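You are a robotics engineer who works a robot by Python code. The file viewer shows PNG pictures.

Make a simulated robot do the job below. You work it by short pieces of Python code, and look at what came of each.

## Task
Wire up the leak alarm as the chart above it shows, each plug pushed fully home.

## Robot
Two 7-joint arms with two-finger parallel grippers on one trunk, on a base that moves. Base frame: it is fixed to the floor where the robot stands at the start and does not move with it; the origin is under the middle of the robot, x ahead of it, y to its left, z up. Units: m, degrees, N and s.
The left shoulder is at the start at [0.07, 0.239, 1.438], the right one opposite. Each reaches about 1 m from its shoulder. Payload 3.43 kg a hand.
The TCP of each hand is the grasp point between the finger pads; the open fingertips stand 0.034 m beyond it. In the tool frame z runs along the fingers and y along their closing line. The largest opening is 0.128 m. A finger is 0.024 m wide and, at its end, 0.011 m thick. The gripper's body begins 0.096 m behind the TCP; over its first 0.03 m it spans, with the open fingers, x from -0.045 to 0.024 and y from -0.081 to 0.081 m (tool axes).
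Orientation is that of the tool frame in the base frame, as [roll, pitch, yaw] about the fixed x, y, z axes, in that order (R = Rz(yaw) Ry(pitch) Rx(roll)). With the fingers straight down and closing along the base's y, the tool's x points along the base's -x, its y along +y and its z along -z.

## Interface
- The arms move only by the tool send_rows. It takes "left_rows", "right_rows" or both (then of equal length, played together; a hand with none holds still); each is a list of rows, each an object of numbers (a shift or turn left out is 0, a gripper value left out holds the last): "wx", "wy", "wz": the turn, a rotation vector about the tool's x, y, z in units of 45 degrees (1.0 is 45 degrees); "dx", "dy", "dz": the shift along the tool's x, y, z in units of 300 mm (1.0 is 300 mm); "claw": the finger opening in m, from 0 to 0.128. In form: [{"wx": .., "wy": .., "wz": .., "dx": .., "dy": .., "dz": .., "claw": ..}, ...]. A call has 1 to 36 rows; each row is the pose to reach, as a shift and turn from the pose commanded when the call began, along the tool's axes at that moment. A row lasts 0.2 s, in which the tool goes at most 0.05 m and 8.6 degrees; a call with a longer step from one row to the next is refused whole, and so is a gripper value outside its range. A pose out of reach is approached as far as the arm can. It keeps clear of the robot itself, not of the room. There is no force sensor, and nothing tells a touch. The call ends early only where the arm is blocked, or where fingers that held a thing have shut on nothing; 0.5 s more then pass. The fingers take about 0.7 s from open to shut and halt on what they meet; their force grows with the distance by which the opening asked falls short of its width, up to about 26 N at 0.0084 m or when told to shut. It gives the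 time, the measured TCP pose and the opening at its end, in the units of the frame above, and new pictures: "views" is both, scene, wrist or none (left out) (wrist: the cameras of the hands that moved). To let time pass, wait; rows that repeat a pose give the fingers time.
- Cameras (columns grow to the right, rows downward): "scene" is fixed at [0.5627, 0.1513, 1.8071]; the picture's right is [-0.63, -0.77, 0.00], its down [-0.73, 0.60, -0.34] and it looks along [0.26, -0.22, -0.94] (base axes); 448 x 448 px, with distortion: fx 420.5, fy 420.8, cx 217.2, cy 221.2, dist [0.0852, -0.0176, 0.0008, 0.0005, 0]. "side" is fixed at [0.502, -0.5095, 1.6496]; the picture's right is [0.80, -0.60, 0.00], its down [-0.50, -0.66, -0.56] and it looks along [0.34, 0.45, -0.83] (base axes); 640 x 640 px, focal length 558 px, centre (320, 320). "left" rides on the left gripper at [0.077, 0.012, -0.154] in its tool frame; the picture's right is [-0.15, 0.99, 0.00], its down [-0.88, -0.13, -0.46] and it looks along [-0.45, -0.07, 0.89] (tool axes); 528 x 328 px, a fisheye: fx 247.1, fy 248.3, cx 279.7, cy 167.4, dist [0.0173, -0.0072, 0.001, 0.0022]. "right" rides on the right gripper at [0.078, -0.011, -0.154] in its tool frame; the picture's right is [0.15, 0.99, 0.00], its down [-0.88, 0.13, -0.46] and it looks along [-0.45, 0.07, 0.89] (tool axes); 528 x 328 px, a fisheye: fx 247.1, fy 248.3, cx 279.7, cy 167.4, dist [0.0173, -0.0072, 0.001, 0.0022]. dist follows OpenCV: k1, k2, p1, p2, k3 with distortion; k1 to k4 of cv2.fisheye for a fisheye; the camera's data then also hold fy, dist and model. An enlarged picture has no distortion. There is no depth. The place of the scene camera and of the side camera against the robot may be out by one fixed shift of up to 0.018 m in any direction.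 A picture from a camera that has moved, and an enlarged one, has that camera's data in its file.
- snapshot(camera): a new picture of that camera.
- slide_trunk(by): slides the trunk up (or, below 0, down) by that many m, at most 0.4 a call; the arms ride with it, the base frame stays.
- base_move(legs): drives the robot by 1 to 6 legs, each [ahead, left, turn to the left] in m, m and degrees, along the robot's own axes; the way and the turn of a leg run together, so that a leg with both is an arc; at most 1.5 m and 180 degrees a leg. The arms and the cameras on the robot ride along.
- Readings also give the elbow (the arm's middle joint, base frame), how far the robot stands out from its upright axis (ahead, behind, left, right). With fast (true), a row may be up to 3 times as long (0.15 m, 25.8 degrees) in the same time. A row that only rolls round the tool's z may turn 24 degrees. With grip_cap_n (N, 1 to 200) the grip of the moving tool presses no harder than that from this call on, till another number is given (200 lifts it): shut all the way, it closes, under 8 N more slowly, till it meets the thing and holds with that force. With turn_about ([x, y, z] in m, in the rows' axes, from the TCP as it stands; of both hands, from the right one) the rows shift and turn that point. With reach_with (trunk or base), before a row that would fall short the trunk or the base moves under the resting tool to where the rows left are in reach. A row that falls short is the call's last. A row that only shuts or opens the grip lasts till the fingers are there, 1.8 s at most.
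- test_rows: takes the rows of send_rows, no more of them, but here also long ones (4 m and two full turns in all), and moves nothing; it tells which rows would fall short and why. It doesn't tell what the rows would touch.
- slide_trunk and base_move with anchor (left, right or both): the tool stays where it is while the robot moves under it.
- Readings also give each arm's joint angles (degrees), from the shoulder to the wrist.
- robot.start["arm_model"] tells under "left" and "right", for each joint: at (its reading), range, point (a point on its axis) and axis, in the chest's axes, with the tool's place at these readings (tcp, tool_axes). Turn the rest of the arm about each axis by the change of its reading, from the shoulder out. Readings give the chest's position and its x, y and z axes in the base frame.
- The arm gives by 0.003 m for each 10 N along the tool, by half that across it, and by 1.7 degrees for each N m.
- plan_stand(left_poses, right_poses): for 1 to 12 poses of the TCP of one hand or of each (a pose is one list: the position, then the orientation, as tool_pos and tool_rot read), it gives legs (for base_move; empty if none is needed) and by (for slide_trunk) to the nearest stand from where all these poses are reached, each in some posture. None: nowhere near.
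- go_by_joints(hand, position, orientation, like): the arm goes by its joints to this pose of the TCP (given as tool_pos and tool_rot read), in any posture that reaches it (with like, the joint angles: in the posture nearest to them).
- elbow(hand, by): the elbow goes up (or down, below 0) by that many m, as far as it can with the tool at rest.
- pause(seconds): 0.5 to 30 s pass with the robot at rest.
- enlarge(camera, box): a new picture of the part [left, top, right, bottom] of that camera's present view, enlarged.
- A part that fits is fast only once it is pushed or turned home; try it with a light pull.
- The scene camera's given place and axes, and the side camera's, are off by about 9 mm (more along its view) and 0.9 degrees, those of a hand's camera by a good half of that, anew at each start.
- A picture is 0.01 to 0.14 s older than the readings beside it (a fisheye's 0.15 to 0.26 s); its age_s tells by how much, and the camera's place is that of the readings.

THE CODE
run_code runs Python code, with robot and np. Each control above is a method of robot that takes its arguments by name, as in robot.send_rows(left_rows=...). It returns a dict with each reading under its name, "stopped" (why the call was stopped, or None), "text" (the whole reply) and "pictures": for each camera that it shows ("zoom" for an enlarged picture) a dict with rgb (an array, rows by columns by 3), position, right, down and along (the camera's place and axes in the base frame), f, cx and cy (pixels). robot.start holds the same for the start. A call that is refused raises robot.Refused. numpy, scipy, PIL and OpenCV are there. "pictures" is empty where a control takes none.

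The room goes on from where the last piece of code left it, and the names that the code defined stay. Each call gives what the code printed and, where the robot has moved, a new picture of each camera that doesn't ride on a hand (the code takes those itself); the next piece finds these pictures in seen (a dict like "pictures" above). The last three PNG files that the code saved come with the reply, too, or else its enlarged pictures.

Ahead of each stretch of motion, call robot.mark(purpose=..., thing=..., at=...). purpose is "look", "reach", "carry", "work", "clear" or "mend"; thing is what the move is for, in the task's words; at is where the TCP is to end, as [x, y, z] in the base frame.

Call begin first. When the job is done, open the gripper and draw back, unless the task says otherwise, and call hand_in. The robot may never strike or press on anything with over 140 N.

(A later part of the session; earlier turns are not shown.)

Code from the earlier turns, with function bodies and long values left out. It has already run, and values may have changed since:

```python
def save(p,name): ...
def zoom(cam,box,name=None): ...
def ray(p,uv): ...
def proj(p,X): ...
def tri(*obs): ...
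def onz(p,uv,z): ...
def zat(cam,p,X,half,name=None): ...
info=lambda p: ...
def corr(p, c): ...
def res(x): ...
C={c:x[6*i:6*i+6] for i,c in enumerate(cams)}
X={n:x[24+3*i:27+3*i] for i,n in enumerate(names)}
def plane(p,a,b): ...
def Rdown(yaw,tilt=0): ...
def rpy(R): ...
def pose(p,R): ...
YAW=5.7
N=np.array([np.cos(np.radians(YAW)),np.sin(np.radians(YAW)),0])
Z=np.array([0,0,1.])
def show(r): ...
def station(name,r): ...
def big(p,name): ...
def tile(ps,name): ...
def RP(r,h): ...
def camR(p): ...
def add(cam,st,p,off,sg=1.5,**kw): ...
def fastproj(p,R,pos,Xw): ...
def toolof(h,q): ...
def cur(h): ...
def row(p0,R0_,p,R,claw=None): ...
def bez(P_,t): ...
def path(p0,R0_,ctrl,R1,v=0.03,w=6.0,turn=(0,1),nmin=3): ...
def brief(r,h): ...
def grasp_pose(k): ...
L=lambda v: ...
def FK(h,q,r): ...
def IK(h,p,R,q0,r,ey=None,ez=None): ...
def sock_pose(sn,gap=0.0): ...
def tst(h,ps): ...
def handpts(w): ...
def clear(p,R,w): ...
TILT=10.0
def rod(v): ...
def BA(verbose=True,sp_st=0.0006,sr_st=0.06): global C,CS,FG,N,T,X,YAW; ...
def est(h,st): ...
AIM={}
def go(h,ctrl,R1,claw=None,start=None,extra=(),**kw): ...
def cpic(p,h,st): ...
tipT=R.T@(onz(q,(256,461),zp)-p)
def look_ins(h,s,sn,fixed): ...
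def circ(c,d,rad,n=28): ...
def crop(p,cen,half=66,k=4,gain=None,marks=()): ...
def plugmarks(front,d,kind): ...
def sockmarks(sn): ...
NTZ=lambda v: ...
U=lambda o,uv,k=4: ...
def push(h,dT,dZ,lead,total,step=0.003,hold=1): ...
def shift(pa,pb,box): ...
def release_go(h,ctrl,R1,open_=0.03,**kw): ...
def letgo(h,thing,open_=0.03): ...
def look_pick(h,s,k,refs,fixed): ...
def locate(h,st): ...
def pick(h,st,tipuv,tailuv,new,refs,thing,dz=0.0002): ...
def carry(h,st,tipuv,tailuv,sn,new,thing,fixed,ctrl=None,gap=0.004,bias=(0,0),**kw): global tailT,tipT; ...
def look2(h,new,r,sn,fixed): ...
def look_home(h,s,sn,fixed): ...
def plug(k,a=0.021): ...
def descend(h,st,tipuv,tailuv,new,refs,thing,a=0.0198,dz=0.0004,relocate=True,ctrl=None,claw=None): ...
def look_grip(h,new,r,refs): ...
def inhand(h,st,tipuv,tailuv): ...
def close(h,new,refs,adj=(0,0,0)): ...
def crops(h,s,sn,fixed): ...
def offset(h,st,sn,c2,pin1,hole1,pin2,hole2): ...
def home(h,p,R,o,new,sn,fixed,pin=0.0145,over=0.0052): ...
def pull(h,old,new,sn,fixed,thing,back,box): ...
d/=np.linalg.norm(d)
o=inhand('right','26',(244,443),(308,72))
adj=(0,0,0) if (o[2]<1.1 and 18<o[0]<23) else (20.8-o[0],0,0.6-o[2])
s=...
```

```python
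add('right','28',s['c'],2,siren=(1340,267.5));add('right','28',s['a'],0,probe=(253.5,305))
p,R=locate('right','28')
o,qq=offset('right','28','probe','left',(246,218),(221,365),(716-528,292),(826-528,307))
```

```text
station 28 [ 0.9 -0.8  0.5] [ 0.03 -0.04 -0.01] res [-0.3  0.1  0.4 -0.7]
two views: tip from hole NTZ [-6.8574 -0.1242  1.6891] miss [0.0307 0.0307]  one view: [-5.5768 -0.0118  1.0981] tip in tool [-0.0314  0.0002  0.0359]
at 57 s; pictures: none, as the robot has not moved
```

```python
AIM['right']=(p,R)
robot.mark(purpose='work',thing='push the yellow plug home in WASHER PROBE OUT',at=L(p-o+N*0.0145))
r=go('right',[p-o-N*0.0028],R,nmin=2)
s=look2('right','29',r,'probe',['left'])
```

```text
stopped None t 57.9 [0.9205, -0.2136, 0.8141] [-179.5, 10.1, -174.2] w 0.0118 elbow [0.6373, -0.439, 1.1419] q [68.1, 28.6, -89.3, 75.2, -114.3, 68.6, -135.2] out [0.745, 0.299, 0.388, 0.49] chest [0.2095, -0.0206, 1.2877]
!! ["right joints allow a turn about the tool's z of: [340.0, -40.0]"]
  aim [ 0.919  -0.2148  0.8144] err mm [ 0.7 -0.7 -0.2] deg [0.06 0.02 0.04]
crop origin 193 214 scale 4
crop origin 269 199 scale 4
at 58 s; pictures: scene, side, z2.png, z3.png, z1.png
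```

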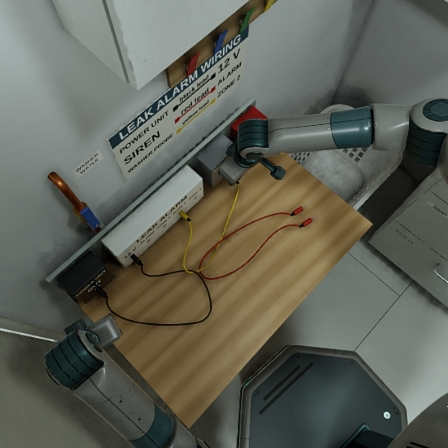

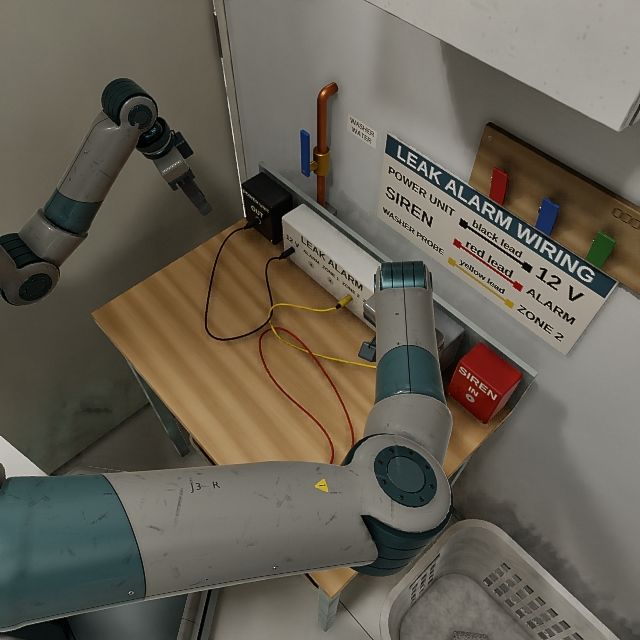

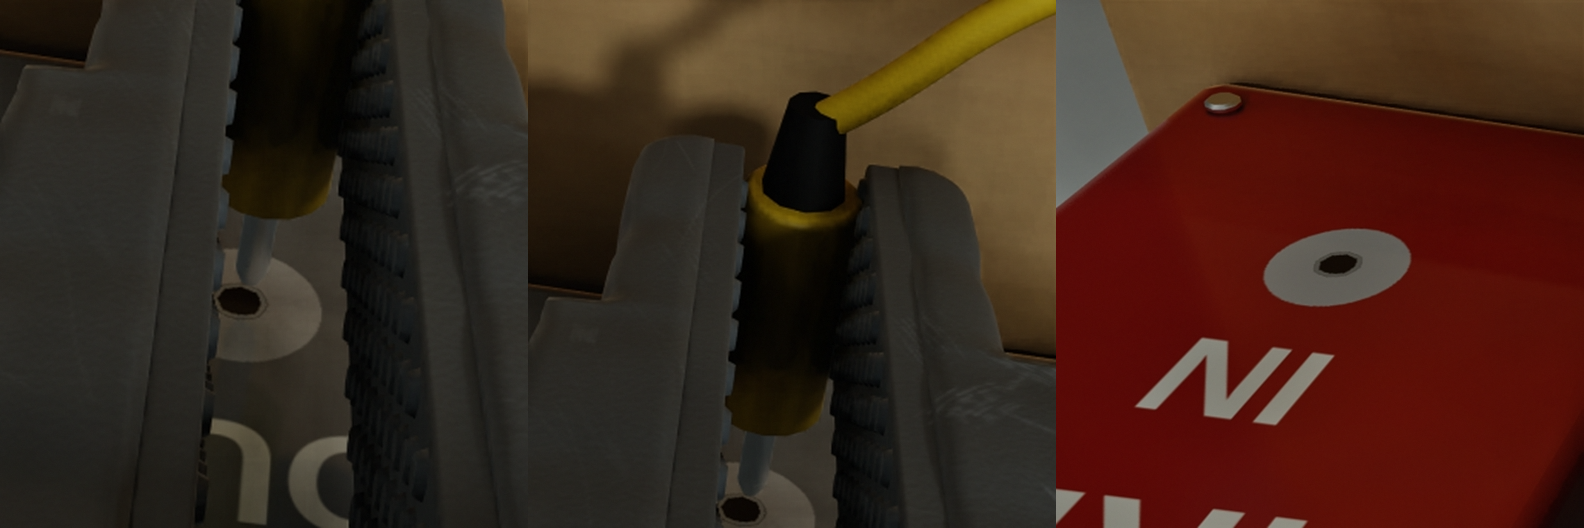

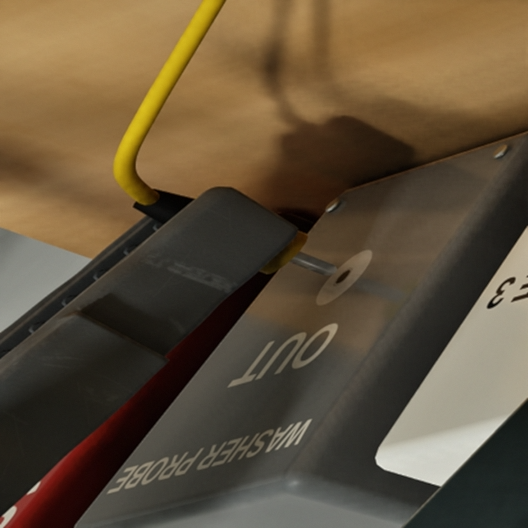

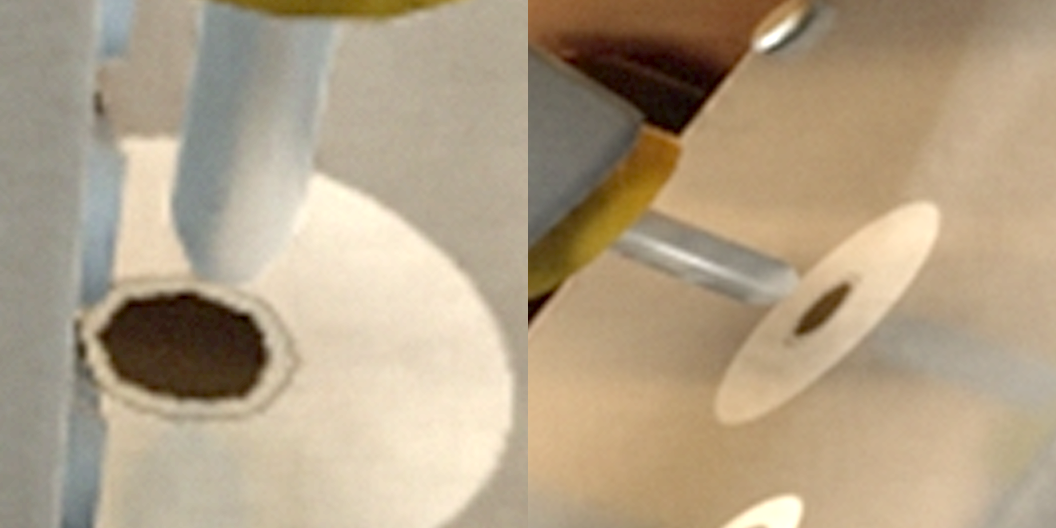

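```python
add('right','29',s['c'],2,siren=(1337,267));add('right','29',s['a'],0,probe=(240,305))
p,R=locate('right','29')
o,qq=offset('right','29','probe','left',(231,262),(185,347),(790-528,292),(823-528,309))
s=home('right',p,R,o,'30','probe',['left'])
```

```text
station 29 [ 1.7 -0.4 -0.4] [ 0.   -0.02  0.  ] res [-0.8  0.1  1.  -0.4]
two views: tip from hole NTZ [-3.0257  0.8351 -0.047 ] miss [0.1034 0.1034]  one view: [-1.706   0.9054 -0.7527] tip in tool [-0.0313  0.0002  0.0358]
stopped None t 60.4 [0.9376, -0.2119, 0.8145] [-179.5, 9.2, -174.1] w 0.0118 elbow [0.6468, -0.4155, 1.1423] q [68.6, 25.8, -88.8, 68.8, -112.0, 68.8, -139.4] out [0.764, 0.299, 0.388, 0.471] chest [0.2061, -0.0201, 1.288]
!! ["right joints allow a turn about the tool's z of: [340.0, -30.0]"]
  aim [ 0.9415 -0.2126  0.8143] err NTZ [-3.2  0.7  1.3] [-3.8  1.1  0.2]
crop origin 172 201 scale 3
crop origin 253 178 scale 3
at 60 s; pictures: scene, side, z2.png, z3.png, z1.png
```

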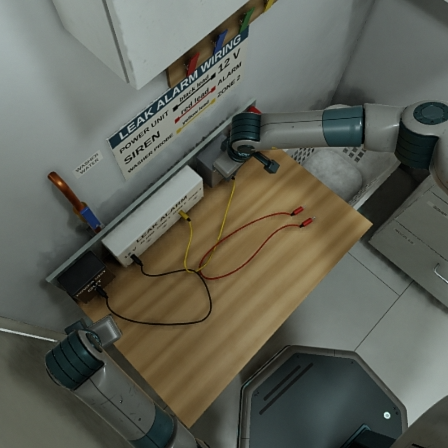

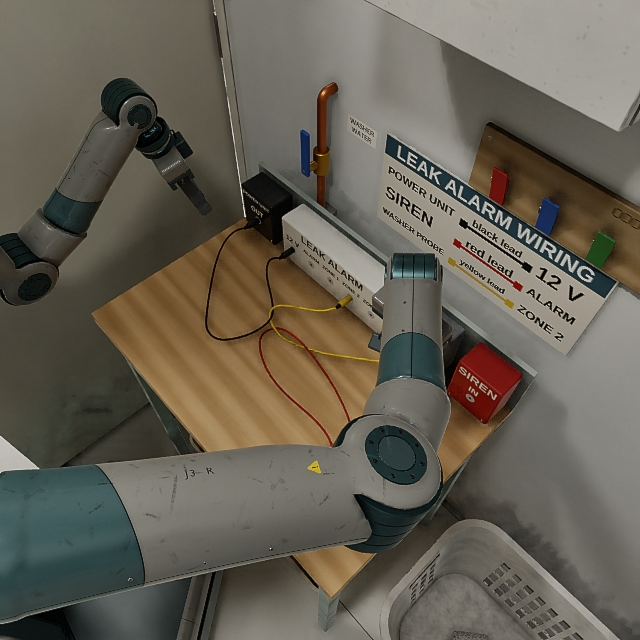

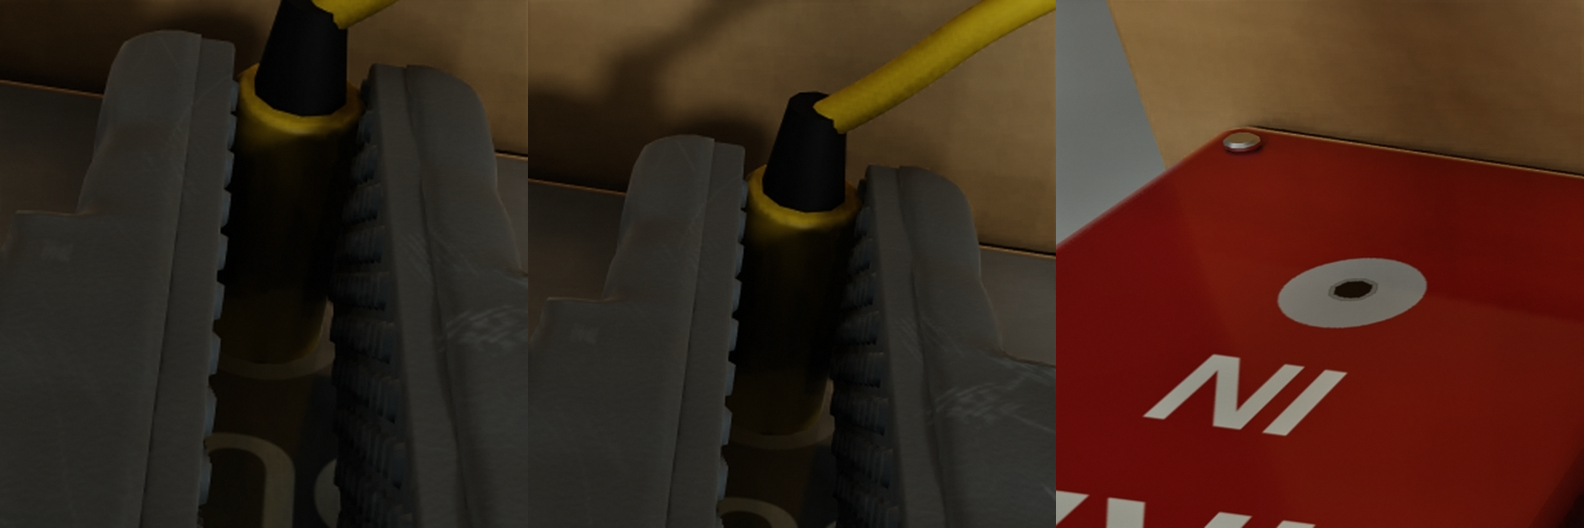

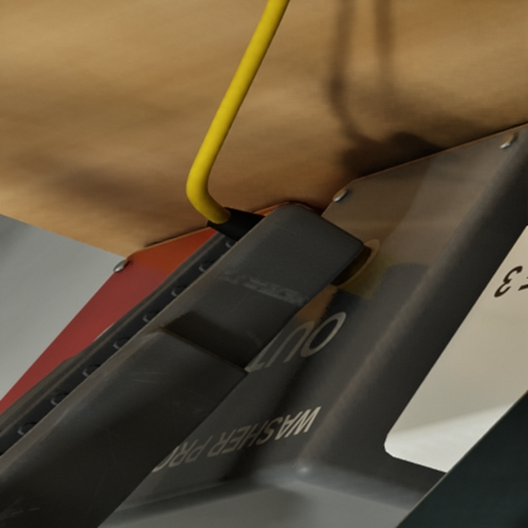

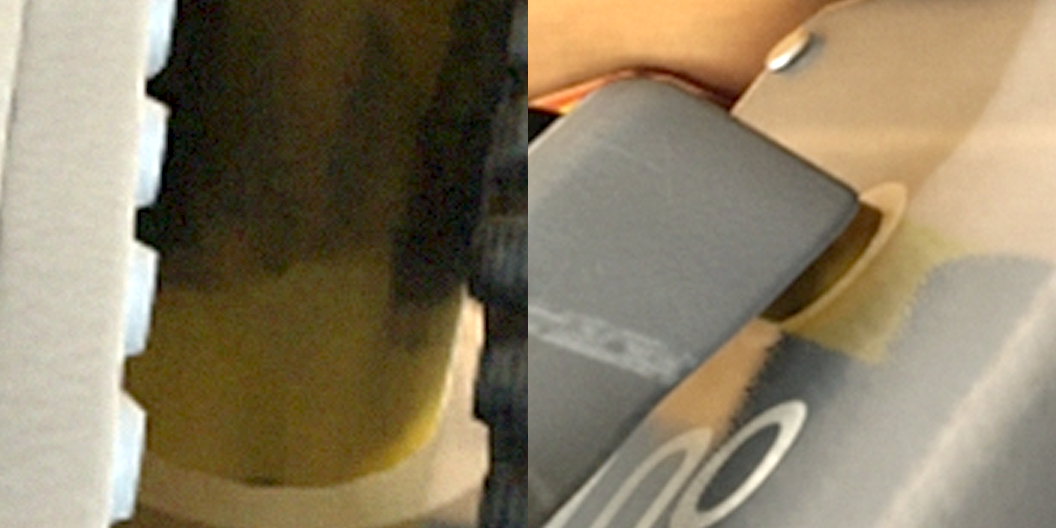

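```python
def look_home(h,s,sn,fixed):
    ims=[]
    for c,k in [(h,'a')]+[(c,'z'+c) for c in fixed]:
        q=corr(s[k],C[c]);ims.append(crop(q,proj(q,X[sn]),88,3))
    tile(ims,'z1.png')
s=pull('right','30','31','probe',['left'],'light pull on the yellow plug in WASHER PROBE OUT',0.0054,None)
a=zat('scene',corr(s['scene'],C['scene']),(X['r1tip']+X['r2tail'])/2,22)
b=zoom('side',[240,285,370,415])
tile([a,b],'z3.png');print(proj(corr(a,C['scene']),[X[k] for k in('r1tip','r1tail','r2tip','r2tail')]))
```

```text
stopped None t 61.6 [0.9374, -0.2121, 0.8143] [-179.7, 9.8, -174.2] w 0.0118 elbow [0.6453, -0.4239, 1.1426] q [68.5, 26.5, -88.8, 70.2, -112.5, 68.3, -138.4] out [0.763, 0.299, 0.388, 0.477] chest [0.2094, -0.0202, 1.2862]
!! ["right joints allow a turn about the tool's z of: [340.0, -30.0]"]
  aim [ 0.9361 -0.2131  0.8143] err NTZ [ 1.3 -0.6 -0.1] [ 1.4  0.9 -0. ]
crop origin 172 214 scale 3
crop origin 258 176 scale 3
[[255.5227 114.7648]
 [102.1997 214.9255]
 [348.6262 231.4178]
 [194.0134 333.3336]]
at 62 s; pictures: scene, side, z2.png, z1.png, z3.png
```

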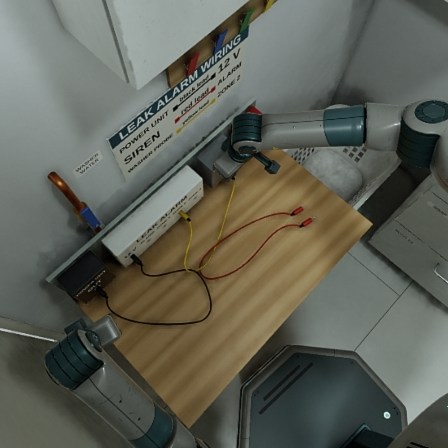

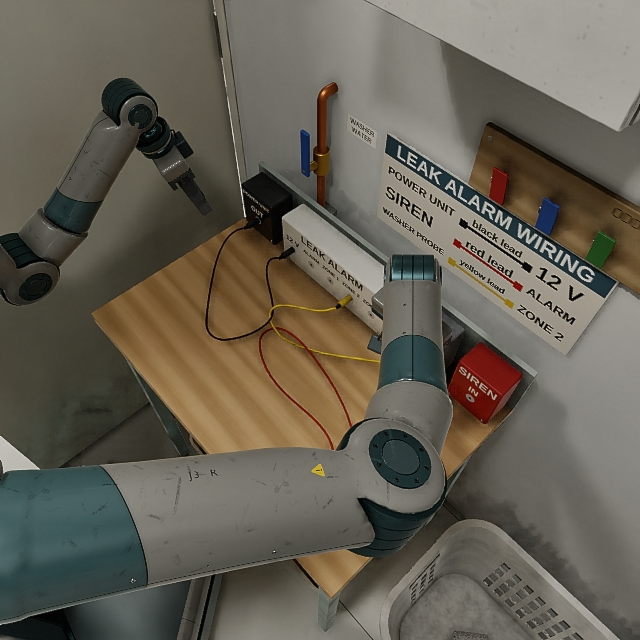

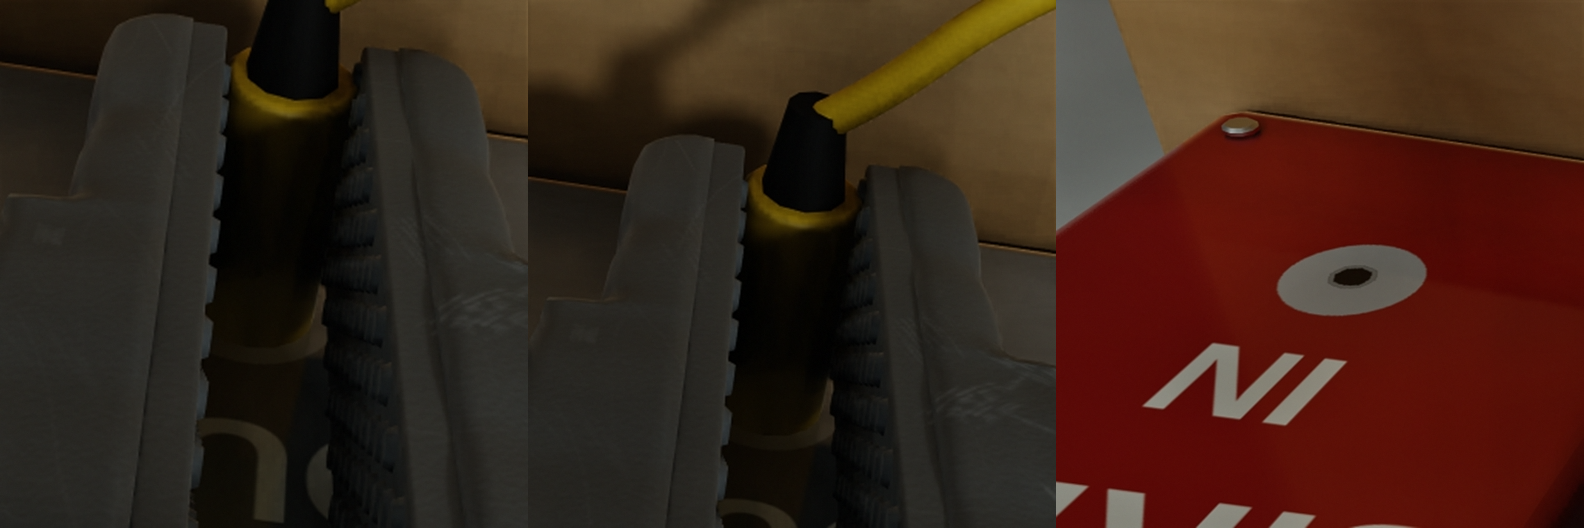

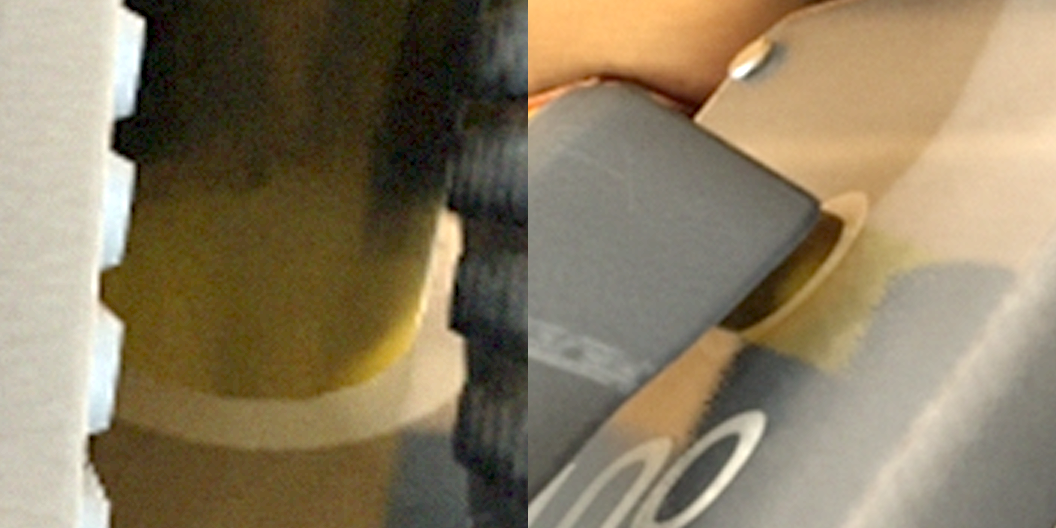

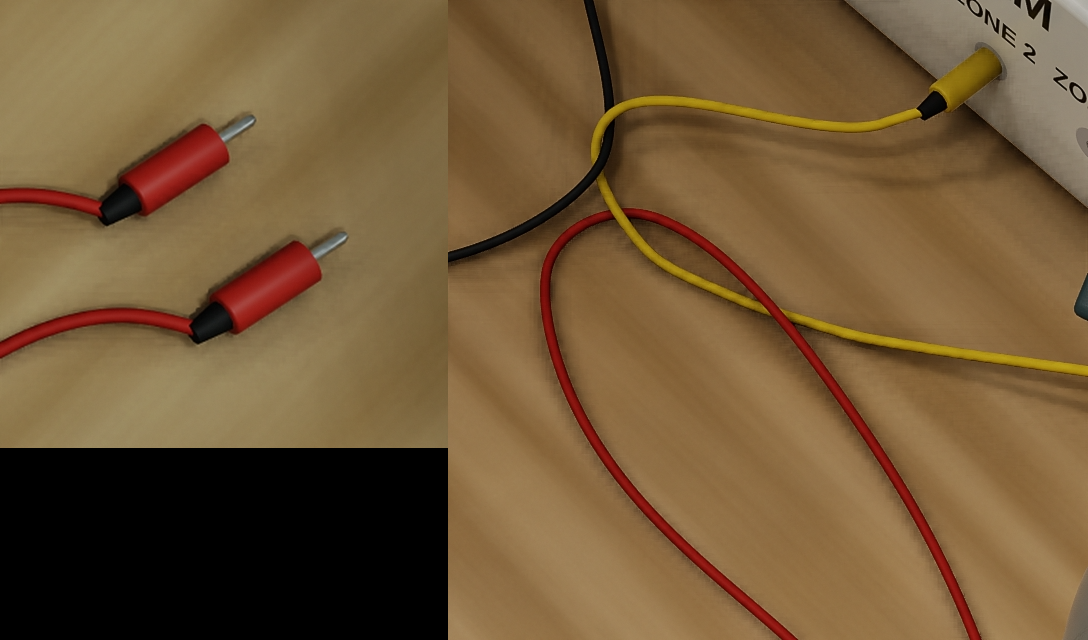

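```python
letgo('right','yellow plug in WASHER PROBE OUT',0.028)
g,Rg=grasp_pose('r1');p0=AIM['right'][0];e=g+Z*0.024
robot.mark(purpose='reach',thing='plug of the red lead',at=L(g))
r=go('right',[p0+Z*0.075-N*0.012,e+Z*0.07,e],Rg,v=0.03,w=7.5,turn=(0.12,0.97))
s=station('32',r)
look_pick('right',s,'r1',['siren','probe'],[('scene',X['probe']-N*0.015),('side',X['probe']-N*0.015)])
```

```text
open 0.0275 None
stopped None t 67.3 [0.7554, -0.2907, 0.8009] [179.9, 9.6, 84.2] w 0.0275 elbow [0.5592, -0.5211, 1.0965] q [55.7, 41.3, -80.1, 100.6, -121.8, 90.5, -25.0] out [0.631, 0.299, 0.388, 0.576] chest [0.2091, -0.0204, 1.2882]
!! ["right joints allow a turn about the tool's z of: [220.0, -150.0]"]
  aim [ 0.7523 -0.2916  0.7996] err mm [1.2 0.4 1.3] deg [0.27 0.07 0.2 ]
predicted [[230. 474.]
 [292. 107.]] [214. 243.] [470. 253.]
at 67 s; pictures: scene, side, z1.png, z2.png, z3.png
```

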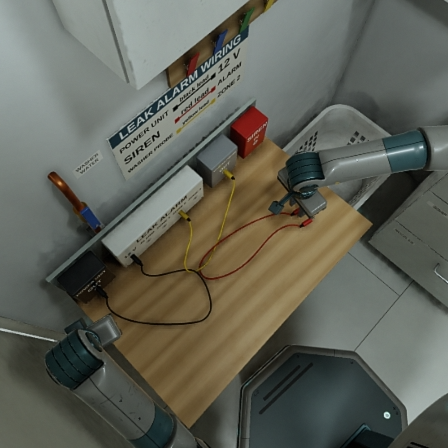

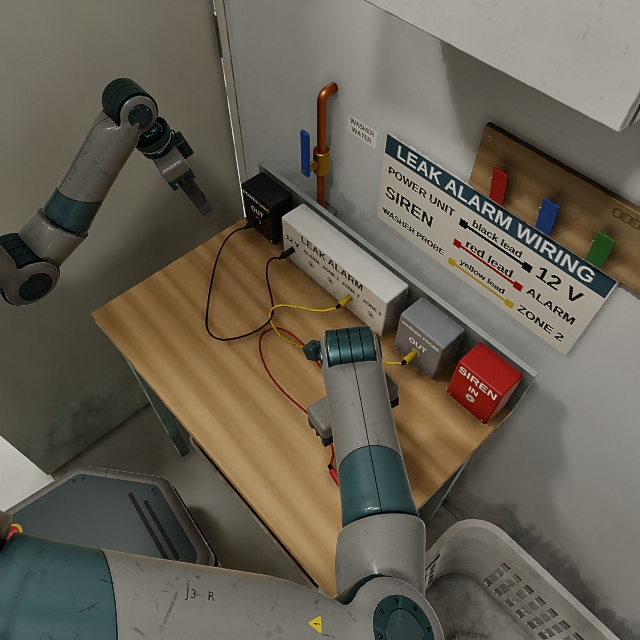

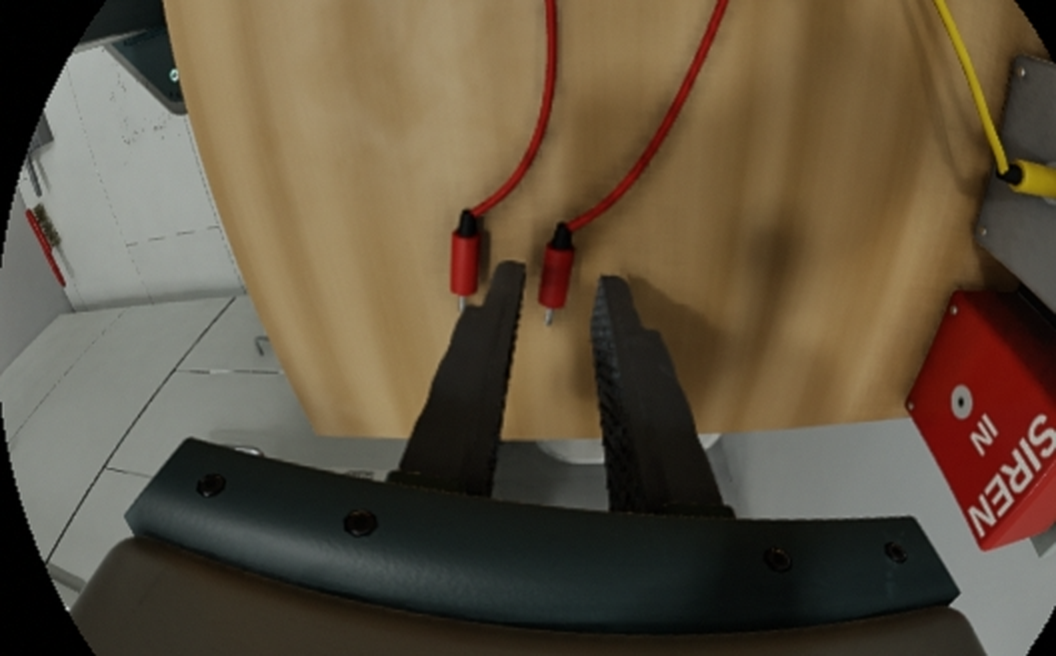

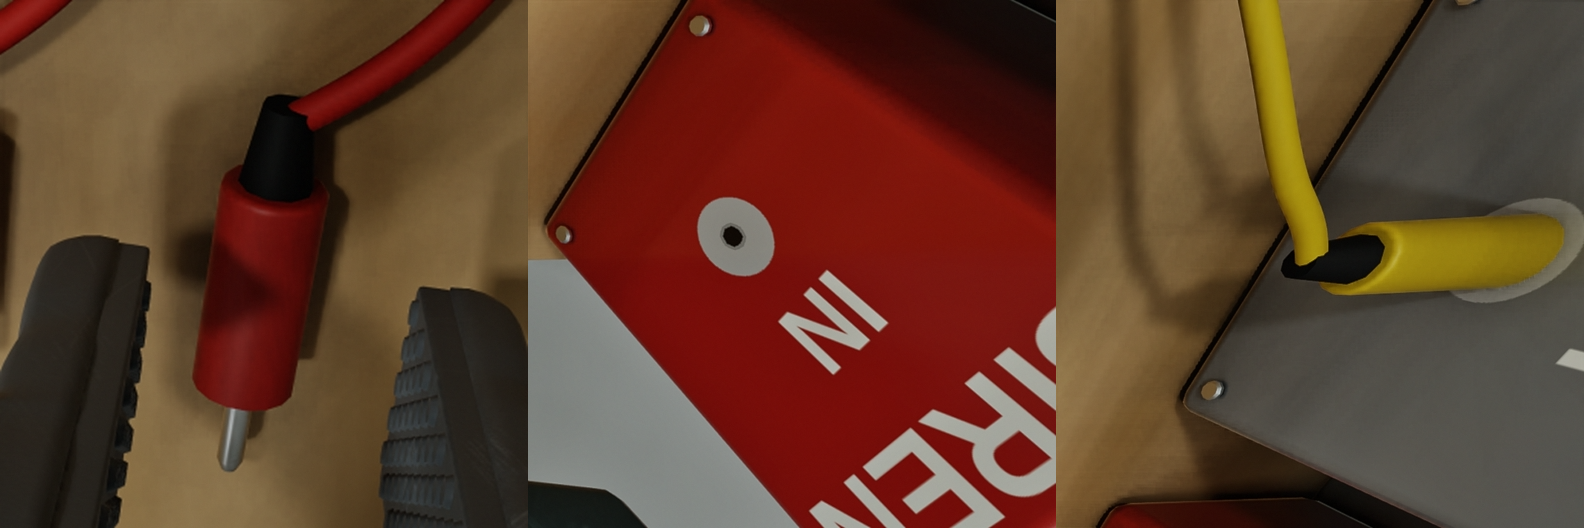

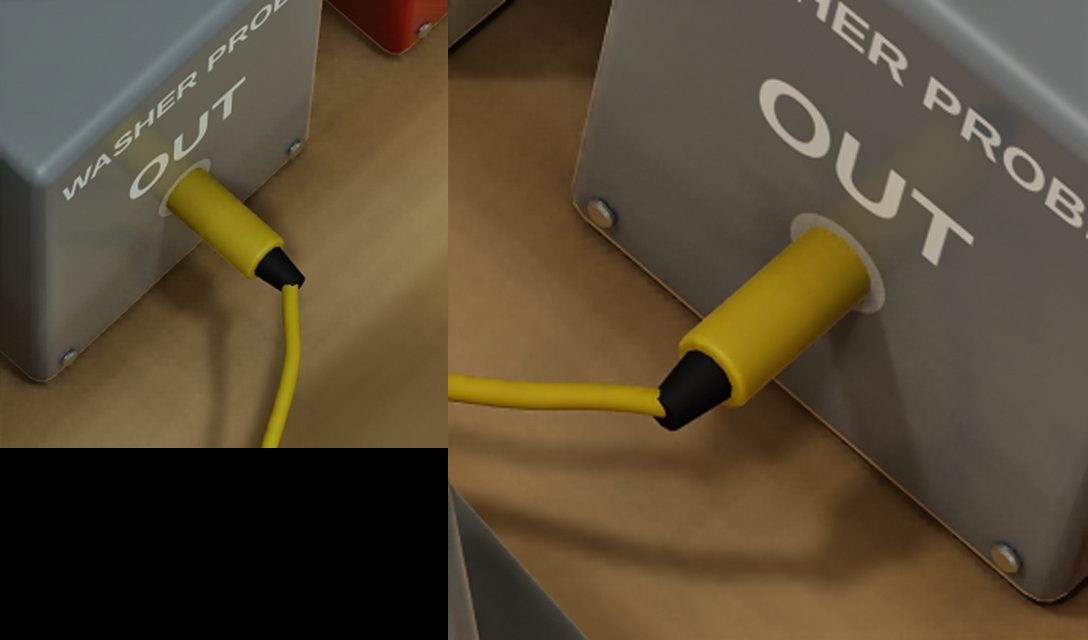

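```python
add('right','32',s['b'],1,siren=(735.5,236.5));add('right','32',s['a'],0,4,r1tip=(230,467),r1tail=(290,106))
s=descend('right','32',(229,472),(290,106),'33',['siren','r2tail'],'plug of the red lead',a=0.0203,dz=0.0)
```

```text
station 32 [-0.   0.8 -0.9] [0.02 0.09 0.05] res [ 0.1  1.7 -0.8  0.6 -0.3 -1.6]
plug [ 0.7541 -0.2764  0.7457] [ 0.7486 -0.3285  0.7457] -96.0264238707412 0.052394723817249814 move [ -1.2945  -0.0423 -26.4938]
stopped None t 68.4 [0.7528, -0.2902, 0.7758] [-180.0, 9.7, 83.6] w 0.0273 elbow [0.5559, -0.5139, 1.0872] q [53.9, 40.3, -80.8, 97.8, -123.4, 88.1, -25.4] out [0.63, 0.299, 0.388, 0.57] chest [0.2061, -0.0194, 1.2863]
!! ["right joints allow a turn about the tool's z of: [230.0, -150.0]"]
  aim [ 0.7525 -0.2914  0.7756] err mm [ 1.2 -0.4  0.1] deg [ 0.33  0.02 -0.41]
at 68 s; pictures: scene, side, z2.png
```

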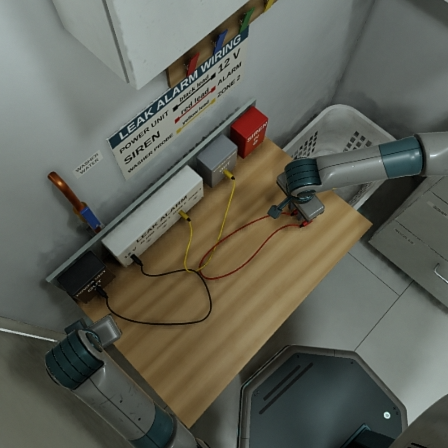

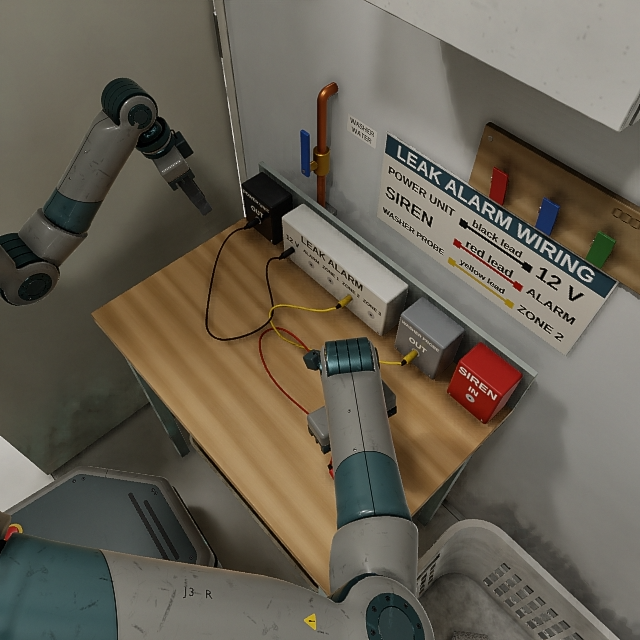

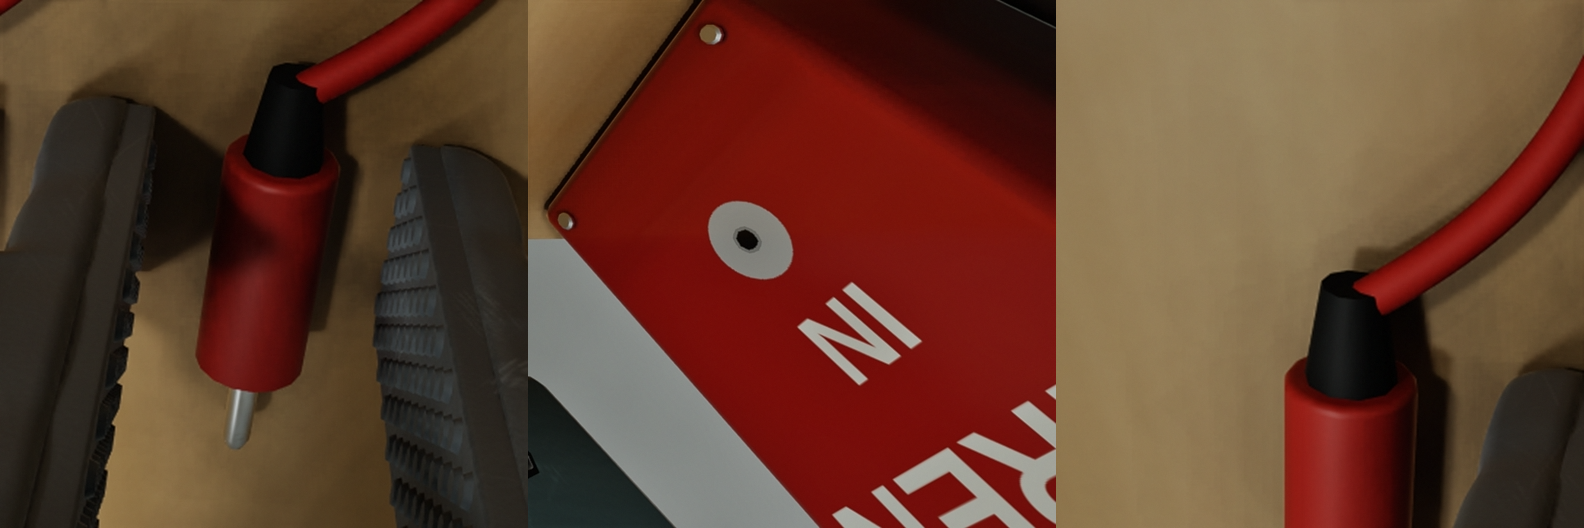

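```python
add('right','33',s['b'],1,siren=(750.5,240));add('right','33',s['c'],2,4,r2tail=(1351,285))
o=inhand('right','33',(237,449),(297,75))
adj=(0,0,0) if (o[2]<1.1 and 18<o[0]<23) else (20.8-o[0],0,0.6-o[2])
s=close('right','34',['siren','r2tail'],adj=adj)
p,R=AIM['right'];Ri=Rdown(YAW,TILT);e=X['ALARM']-N*0.005-Ri@tipT
cf=lambda p,e:[p+Z*0.10,np.array([0.77,-0.12,0.90]),np.array([0.80,0.05,0.89]),e-N*0.06,e]
ps=path(p,R,cf(p,e),Ri,v=0.032,w=7.5,turn=(0.05,0.85));print(len(ps))
print(tst('right',ps+[(e+N*0.026,Ri)]))
for a,b in ps:print(a,round(rpy(b)[2]),clear(a,b,0.012))
```

```text
station 33 [-1.5 -0.7  0.7] [ 0.01 -0.04  0.01] res [-1.   0.1 -0.1 -0.4]
grip along, left, up (mm) [20.9241 -0.297  -0.8903] len 0.05253352148222323
stopped None t 68.9 [0.7555, -0.2904, 0.776] [-179.6, 10.0, 83.6] w 0.0118 elbow [0.5599, -0.513, 1.0883] q [54.1, 40.0, -80.9, 97.4, -123.3, 88.6, -25.4] out [0.631, 0.299, 0.388, 0.568] chest [0.2064, -0.0191, 1.2861]
!! ["right joints allow a turn about the tool's z of: [230.0, -150.0]"]
26
every row is in reach
[ 0.7525 -0.2913  0.7776] 84 [ 0.126   0.3592  0.606  -0.002 ]
[ 0.7525 -0.2909  0.7834] 84 [0.1263 0.3589 0.6056 0.0038]
[ 0.7527 -0.2892  0.7925] 84 [0.1271 0.3574 0.6039 0.0129]
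[ 0.7532 -0.285   0.8042] 86 [0.1294 0.3557 0.5993 0.0246]
[ 0.7541 -0.277   0.8171] 90 [0.1338 0.3543 0.5908 0.0376]
[ 0.7555 -0.2647  0.8299] 95 [0.1391 0.3515 0.5791 0.0504]
[ 0.7575 -0.2485  0.8416] 100 [0.145  0.3478 0.5646 0.062 ]
[ 0.76   -0.2292  0.8515] 106 [0.1483 0.3312 0.5485 0.072 ]
[ 0.763  -0.2073  0.8597] 113 [0.1502 0.3087 0.5318 0.0802]
[ 0.7665 -0.1837  0.8661] 120 [0.1519 0.2868 0.5153 0.0865]
[ 0.7704 -0.1587  0.8707] 127 [0.153  0.2666 0.4995 0.0912]
[ 0.7749 -0.1328  0.8737] 134 [0.1498 0.249  0.4847 0.0941]
[ 0.7799 -0.1067  0.8749] 141 [0.1422 0.2306 0.4612 0.0953]
[ 0.7854 -0.0806  0.8744] 149 [0.1345 0.2064 0.4345 0.0948]
[ 0.7915 -0.055   0.8721] 156 [0.1266 0.1853 0.41   0.0926]
[ 0.7983 -0.0305  0.8682] 163 [0.1185 0.1685 0.3879 0.0886]
[ 0.806  -0.0077  0.8626] 170 [0.11   0.1557 0.3687 0.083 ]
[0.8147 0.0129 0.8554] 176 [0.1009 0.1453 0.3527 0.0758]
[0.8246 0.0305 0.8468] -178 [0.0911 0.1278 0.3382 0.0672]
[0.8357 0.0443 0.8375] -174 [0.0799 0.1121 0.3242 0.0579]
[0.8478 0.0539 0.8287] -174 [0.0669 0.0969 0.3146 0.0491]
[0.8602 0.0595 0.8217] -174 [0.054  0.0833 0.309  0.0421]
[0.8715 0.0623 0.8174] -174 [0.0424 0.0721 0.3062 0.0379]
[0.8805 0.0636 0.8156] -174 [0.0334 0.0639 0.3049 0.036 ]
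[0.8862 0.0643 0.8151] -174 [0.0276 0.0588 0.3042 0.0355]
[0.8882 0.0645 0.8151] -174 [0.0256 0.0571 0.304  0.0355]
at 69 s; pictures: scene, side, z2.png
```

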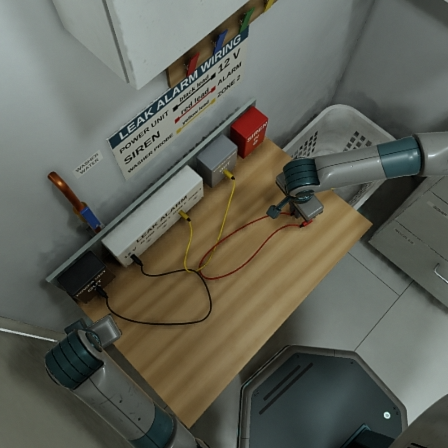

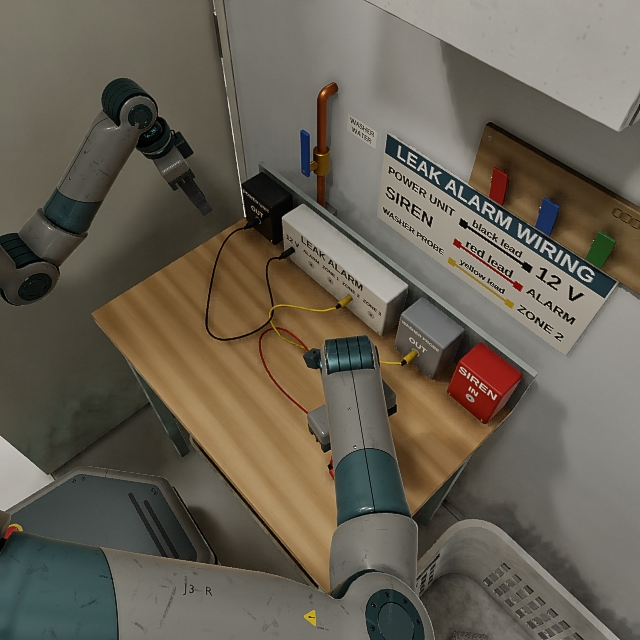

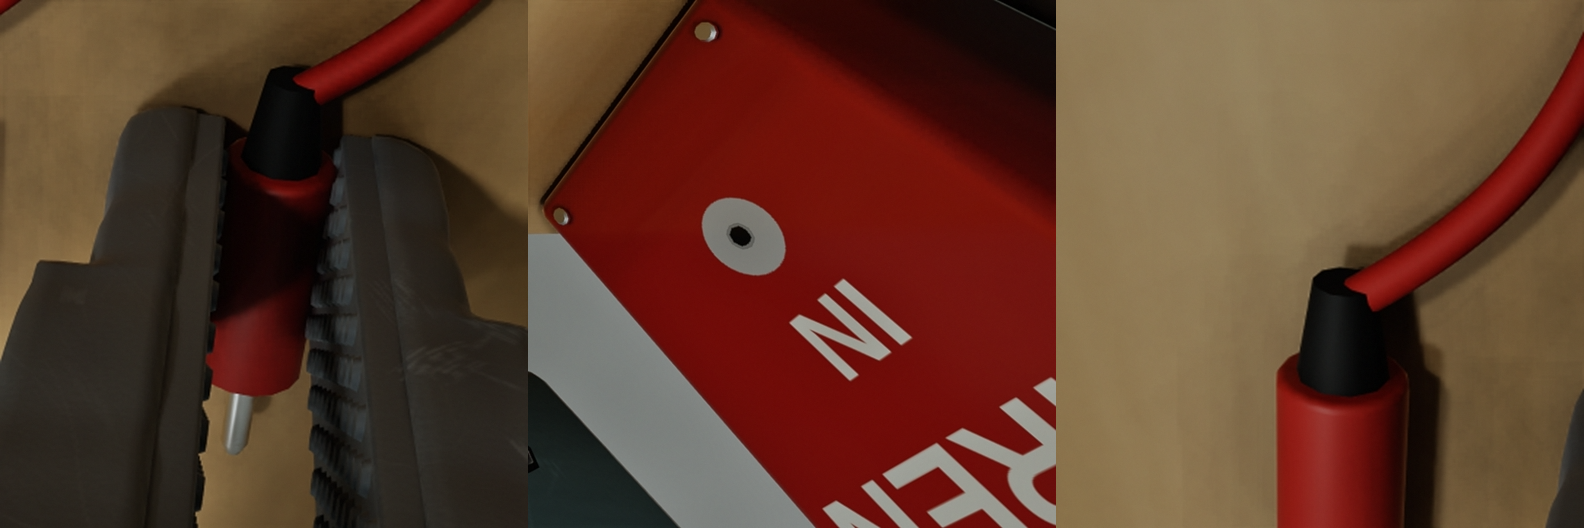

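```python
add('right','34',s['b'],1,siren=(743.5,236.5));add('right','34',s['c'],2,4,r2tail=(1343,281))
s=carry('right','34',(234,454),(294,78),'ALARM','35','plug of the red lead, to ALARM',['left'],gap=0.0055,ctrl=cf,v=0.032,w=7.5,turn=(0.05,0.85))
```

```text
station 34 [-0.9  0.3  0.2] [ 0.05 -0.05 -0.  ] res [-0.7  0.8 -0.6 -0.8]
in hand [-0.0328  0.0005  0.036 ] [ 0.0199 -0.0002  0.0266] 0.053532044742583766
stopped None t 75.2 [0.8861, 0.0652, 0.8129] [-179.9, 10.2, -173.9] w 0.0118 elbow [0.6717, -0.221, 1.1285] q [68.7, -1.1, -93.3, 61.1, -117.1, 72.2, -119.0] out [0.709, 0.299, 0.389, 0.299] chest [0.2092, -0.0195, 1.2891]
!! ["right joints allow a turn about the tool's z of: [310.0, -50.0]"]
  aim [0.8876 0.0642 0.8143] err mm [-0.9  0.8 -1.1] deg [-0.06 -0.29  0.36]
crop origin 197 211 scale 4
crop origin 261 224 scale 4
at 75 s; pictures: scene, side, z2.png, z3.png, z1.png
```

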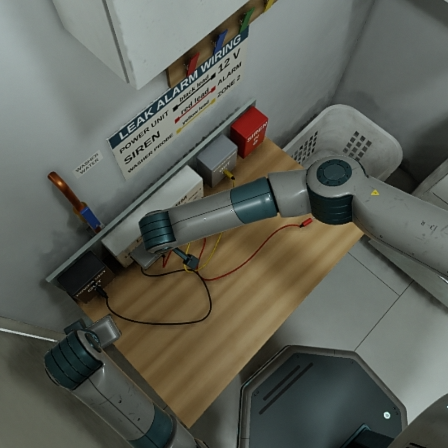

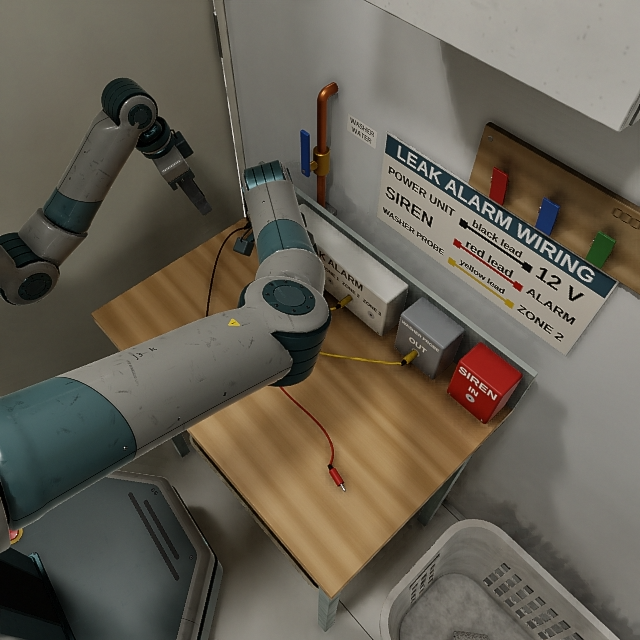

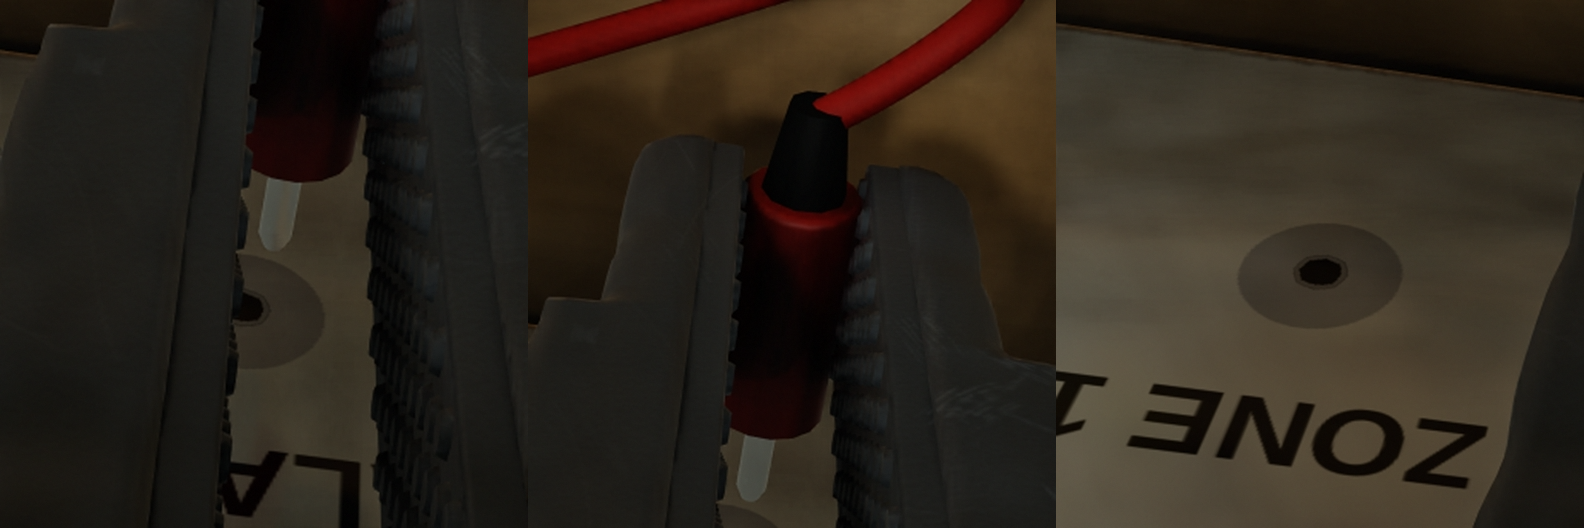

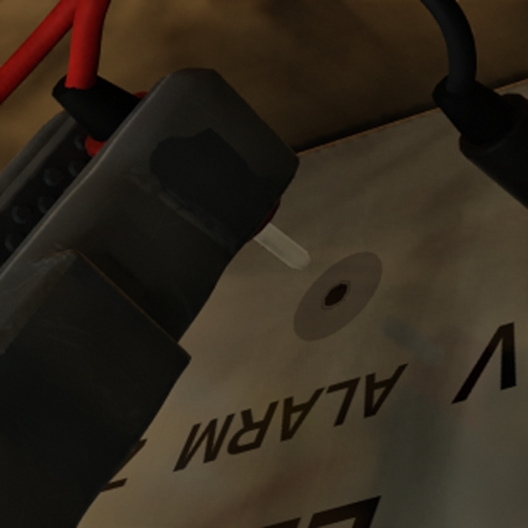

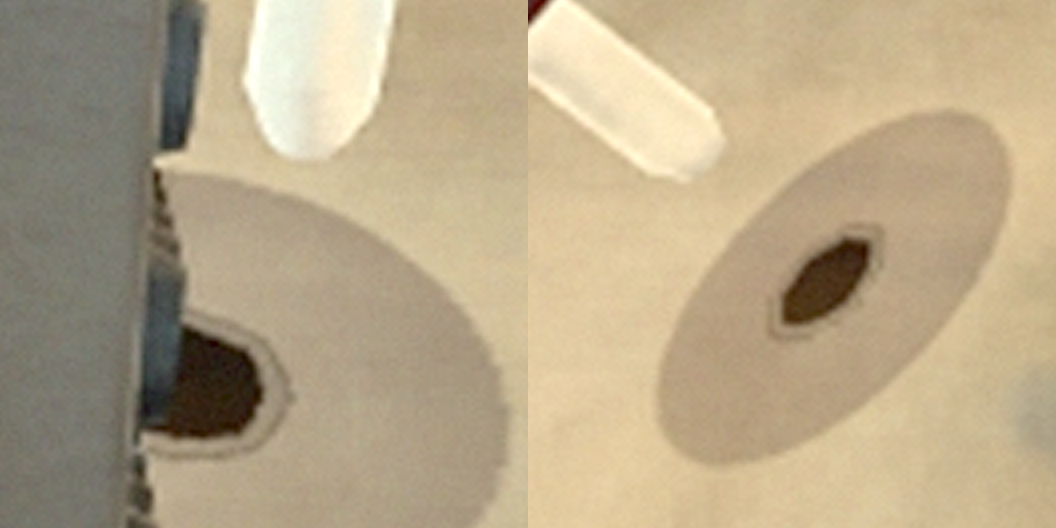

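```python
add('right','35',s['c'],2,Z1=(1320,275.5));add('right','35',s['a'],0,ALARM=(242,313))
p,R=locate('right','35')
o,qq=offset('right','35','ALARM','left',(310,137),(179,383),(174,158),(297,281))
assert np.linalg.norm(o)<0.012
AIM['right']=(p,R)
robot.mark(purpose='work',thing='push the red plug home in ALARM',at=L(p-o+N*0.0145))
r=go('right',[p-o-N*0.0028],R,nmin=2)
s=look2('right','36',r,'ALARM',['left'])
big(s['right'],'z3.png')
```

```text
station 35 [ 1.7 -1.4 -0.2] [ 0.05  0.03 -0.02] res [-0.6  0.7  1.2 -1.1]
two views: tip from hole NTZ [-9.7244  2.2685  0.3522] miss [0.0247 0.0247]  one view: [-7.2973  2.6241 -1.8512] tip in tool [-0.0308  0.0002  0.0334]
stopped None t 75.9 [0.8927, 0.0643, 0.813] [-179.9, 10.2, -174.0] w 0.0118 elbow [0.6714, -0.2157, 1.1298] q [68.7, -1.4, -93.1, 59.4, -116.7, 71.7, -120.3] out [0.716, 0.299, 0.389, 0.299] chest [0.2093, -0.0194, 1.2891]
!! ["right joints allow a turn about the tool's z of: [310.0, -50.0]"]
  aim [0.8921 0.0648 0.812 ] err mm [-1.  -1.4 -0. ] deg [ 0.04 -0.03 -0.13]
crop origin 197 208 scale 4
crop origin 260 224 scale 4
at 76 s; pictures: scene, side, z2.png, z1.png, z3.png
```

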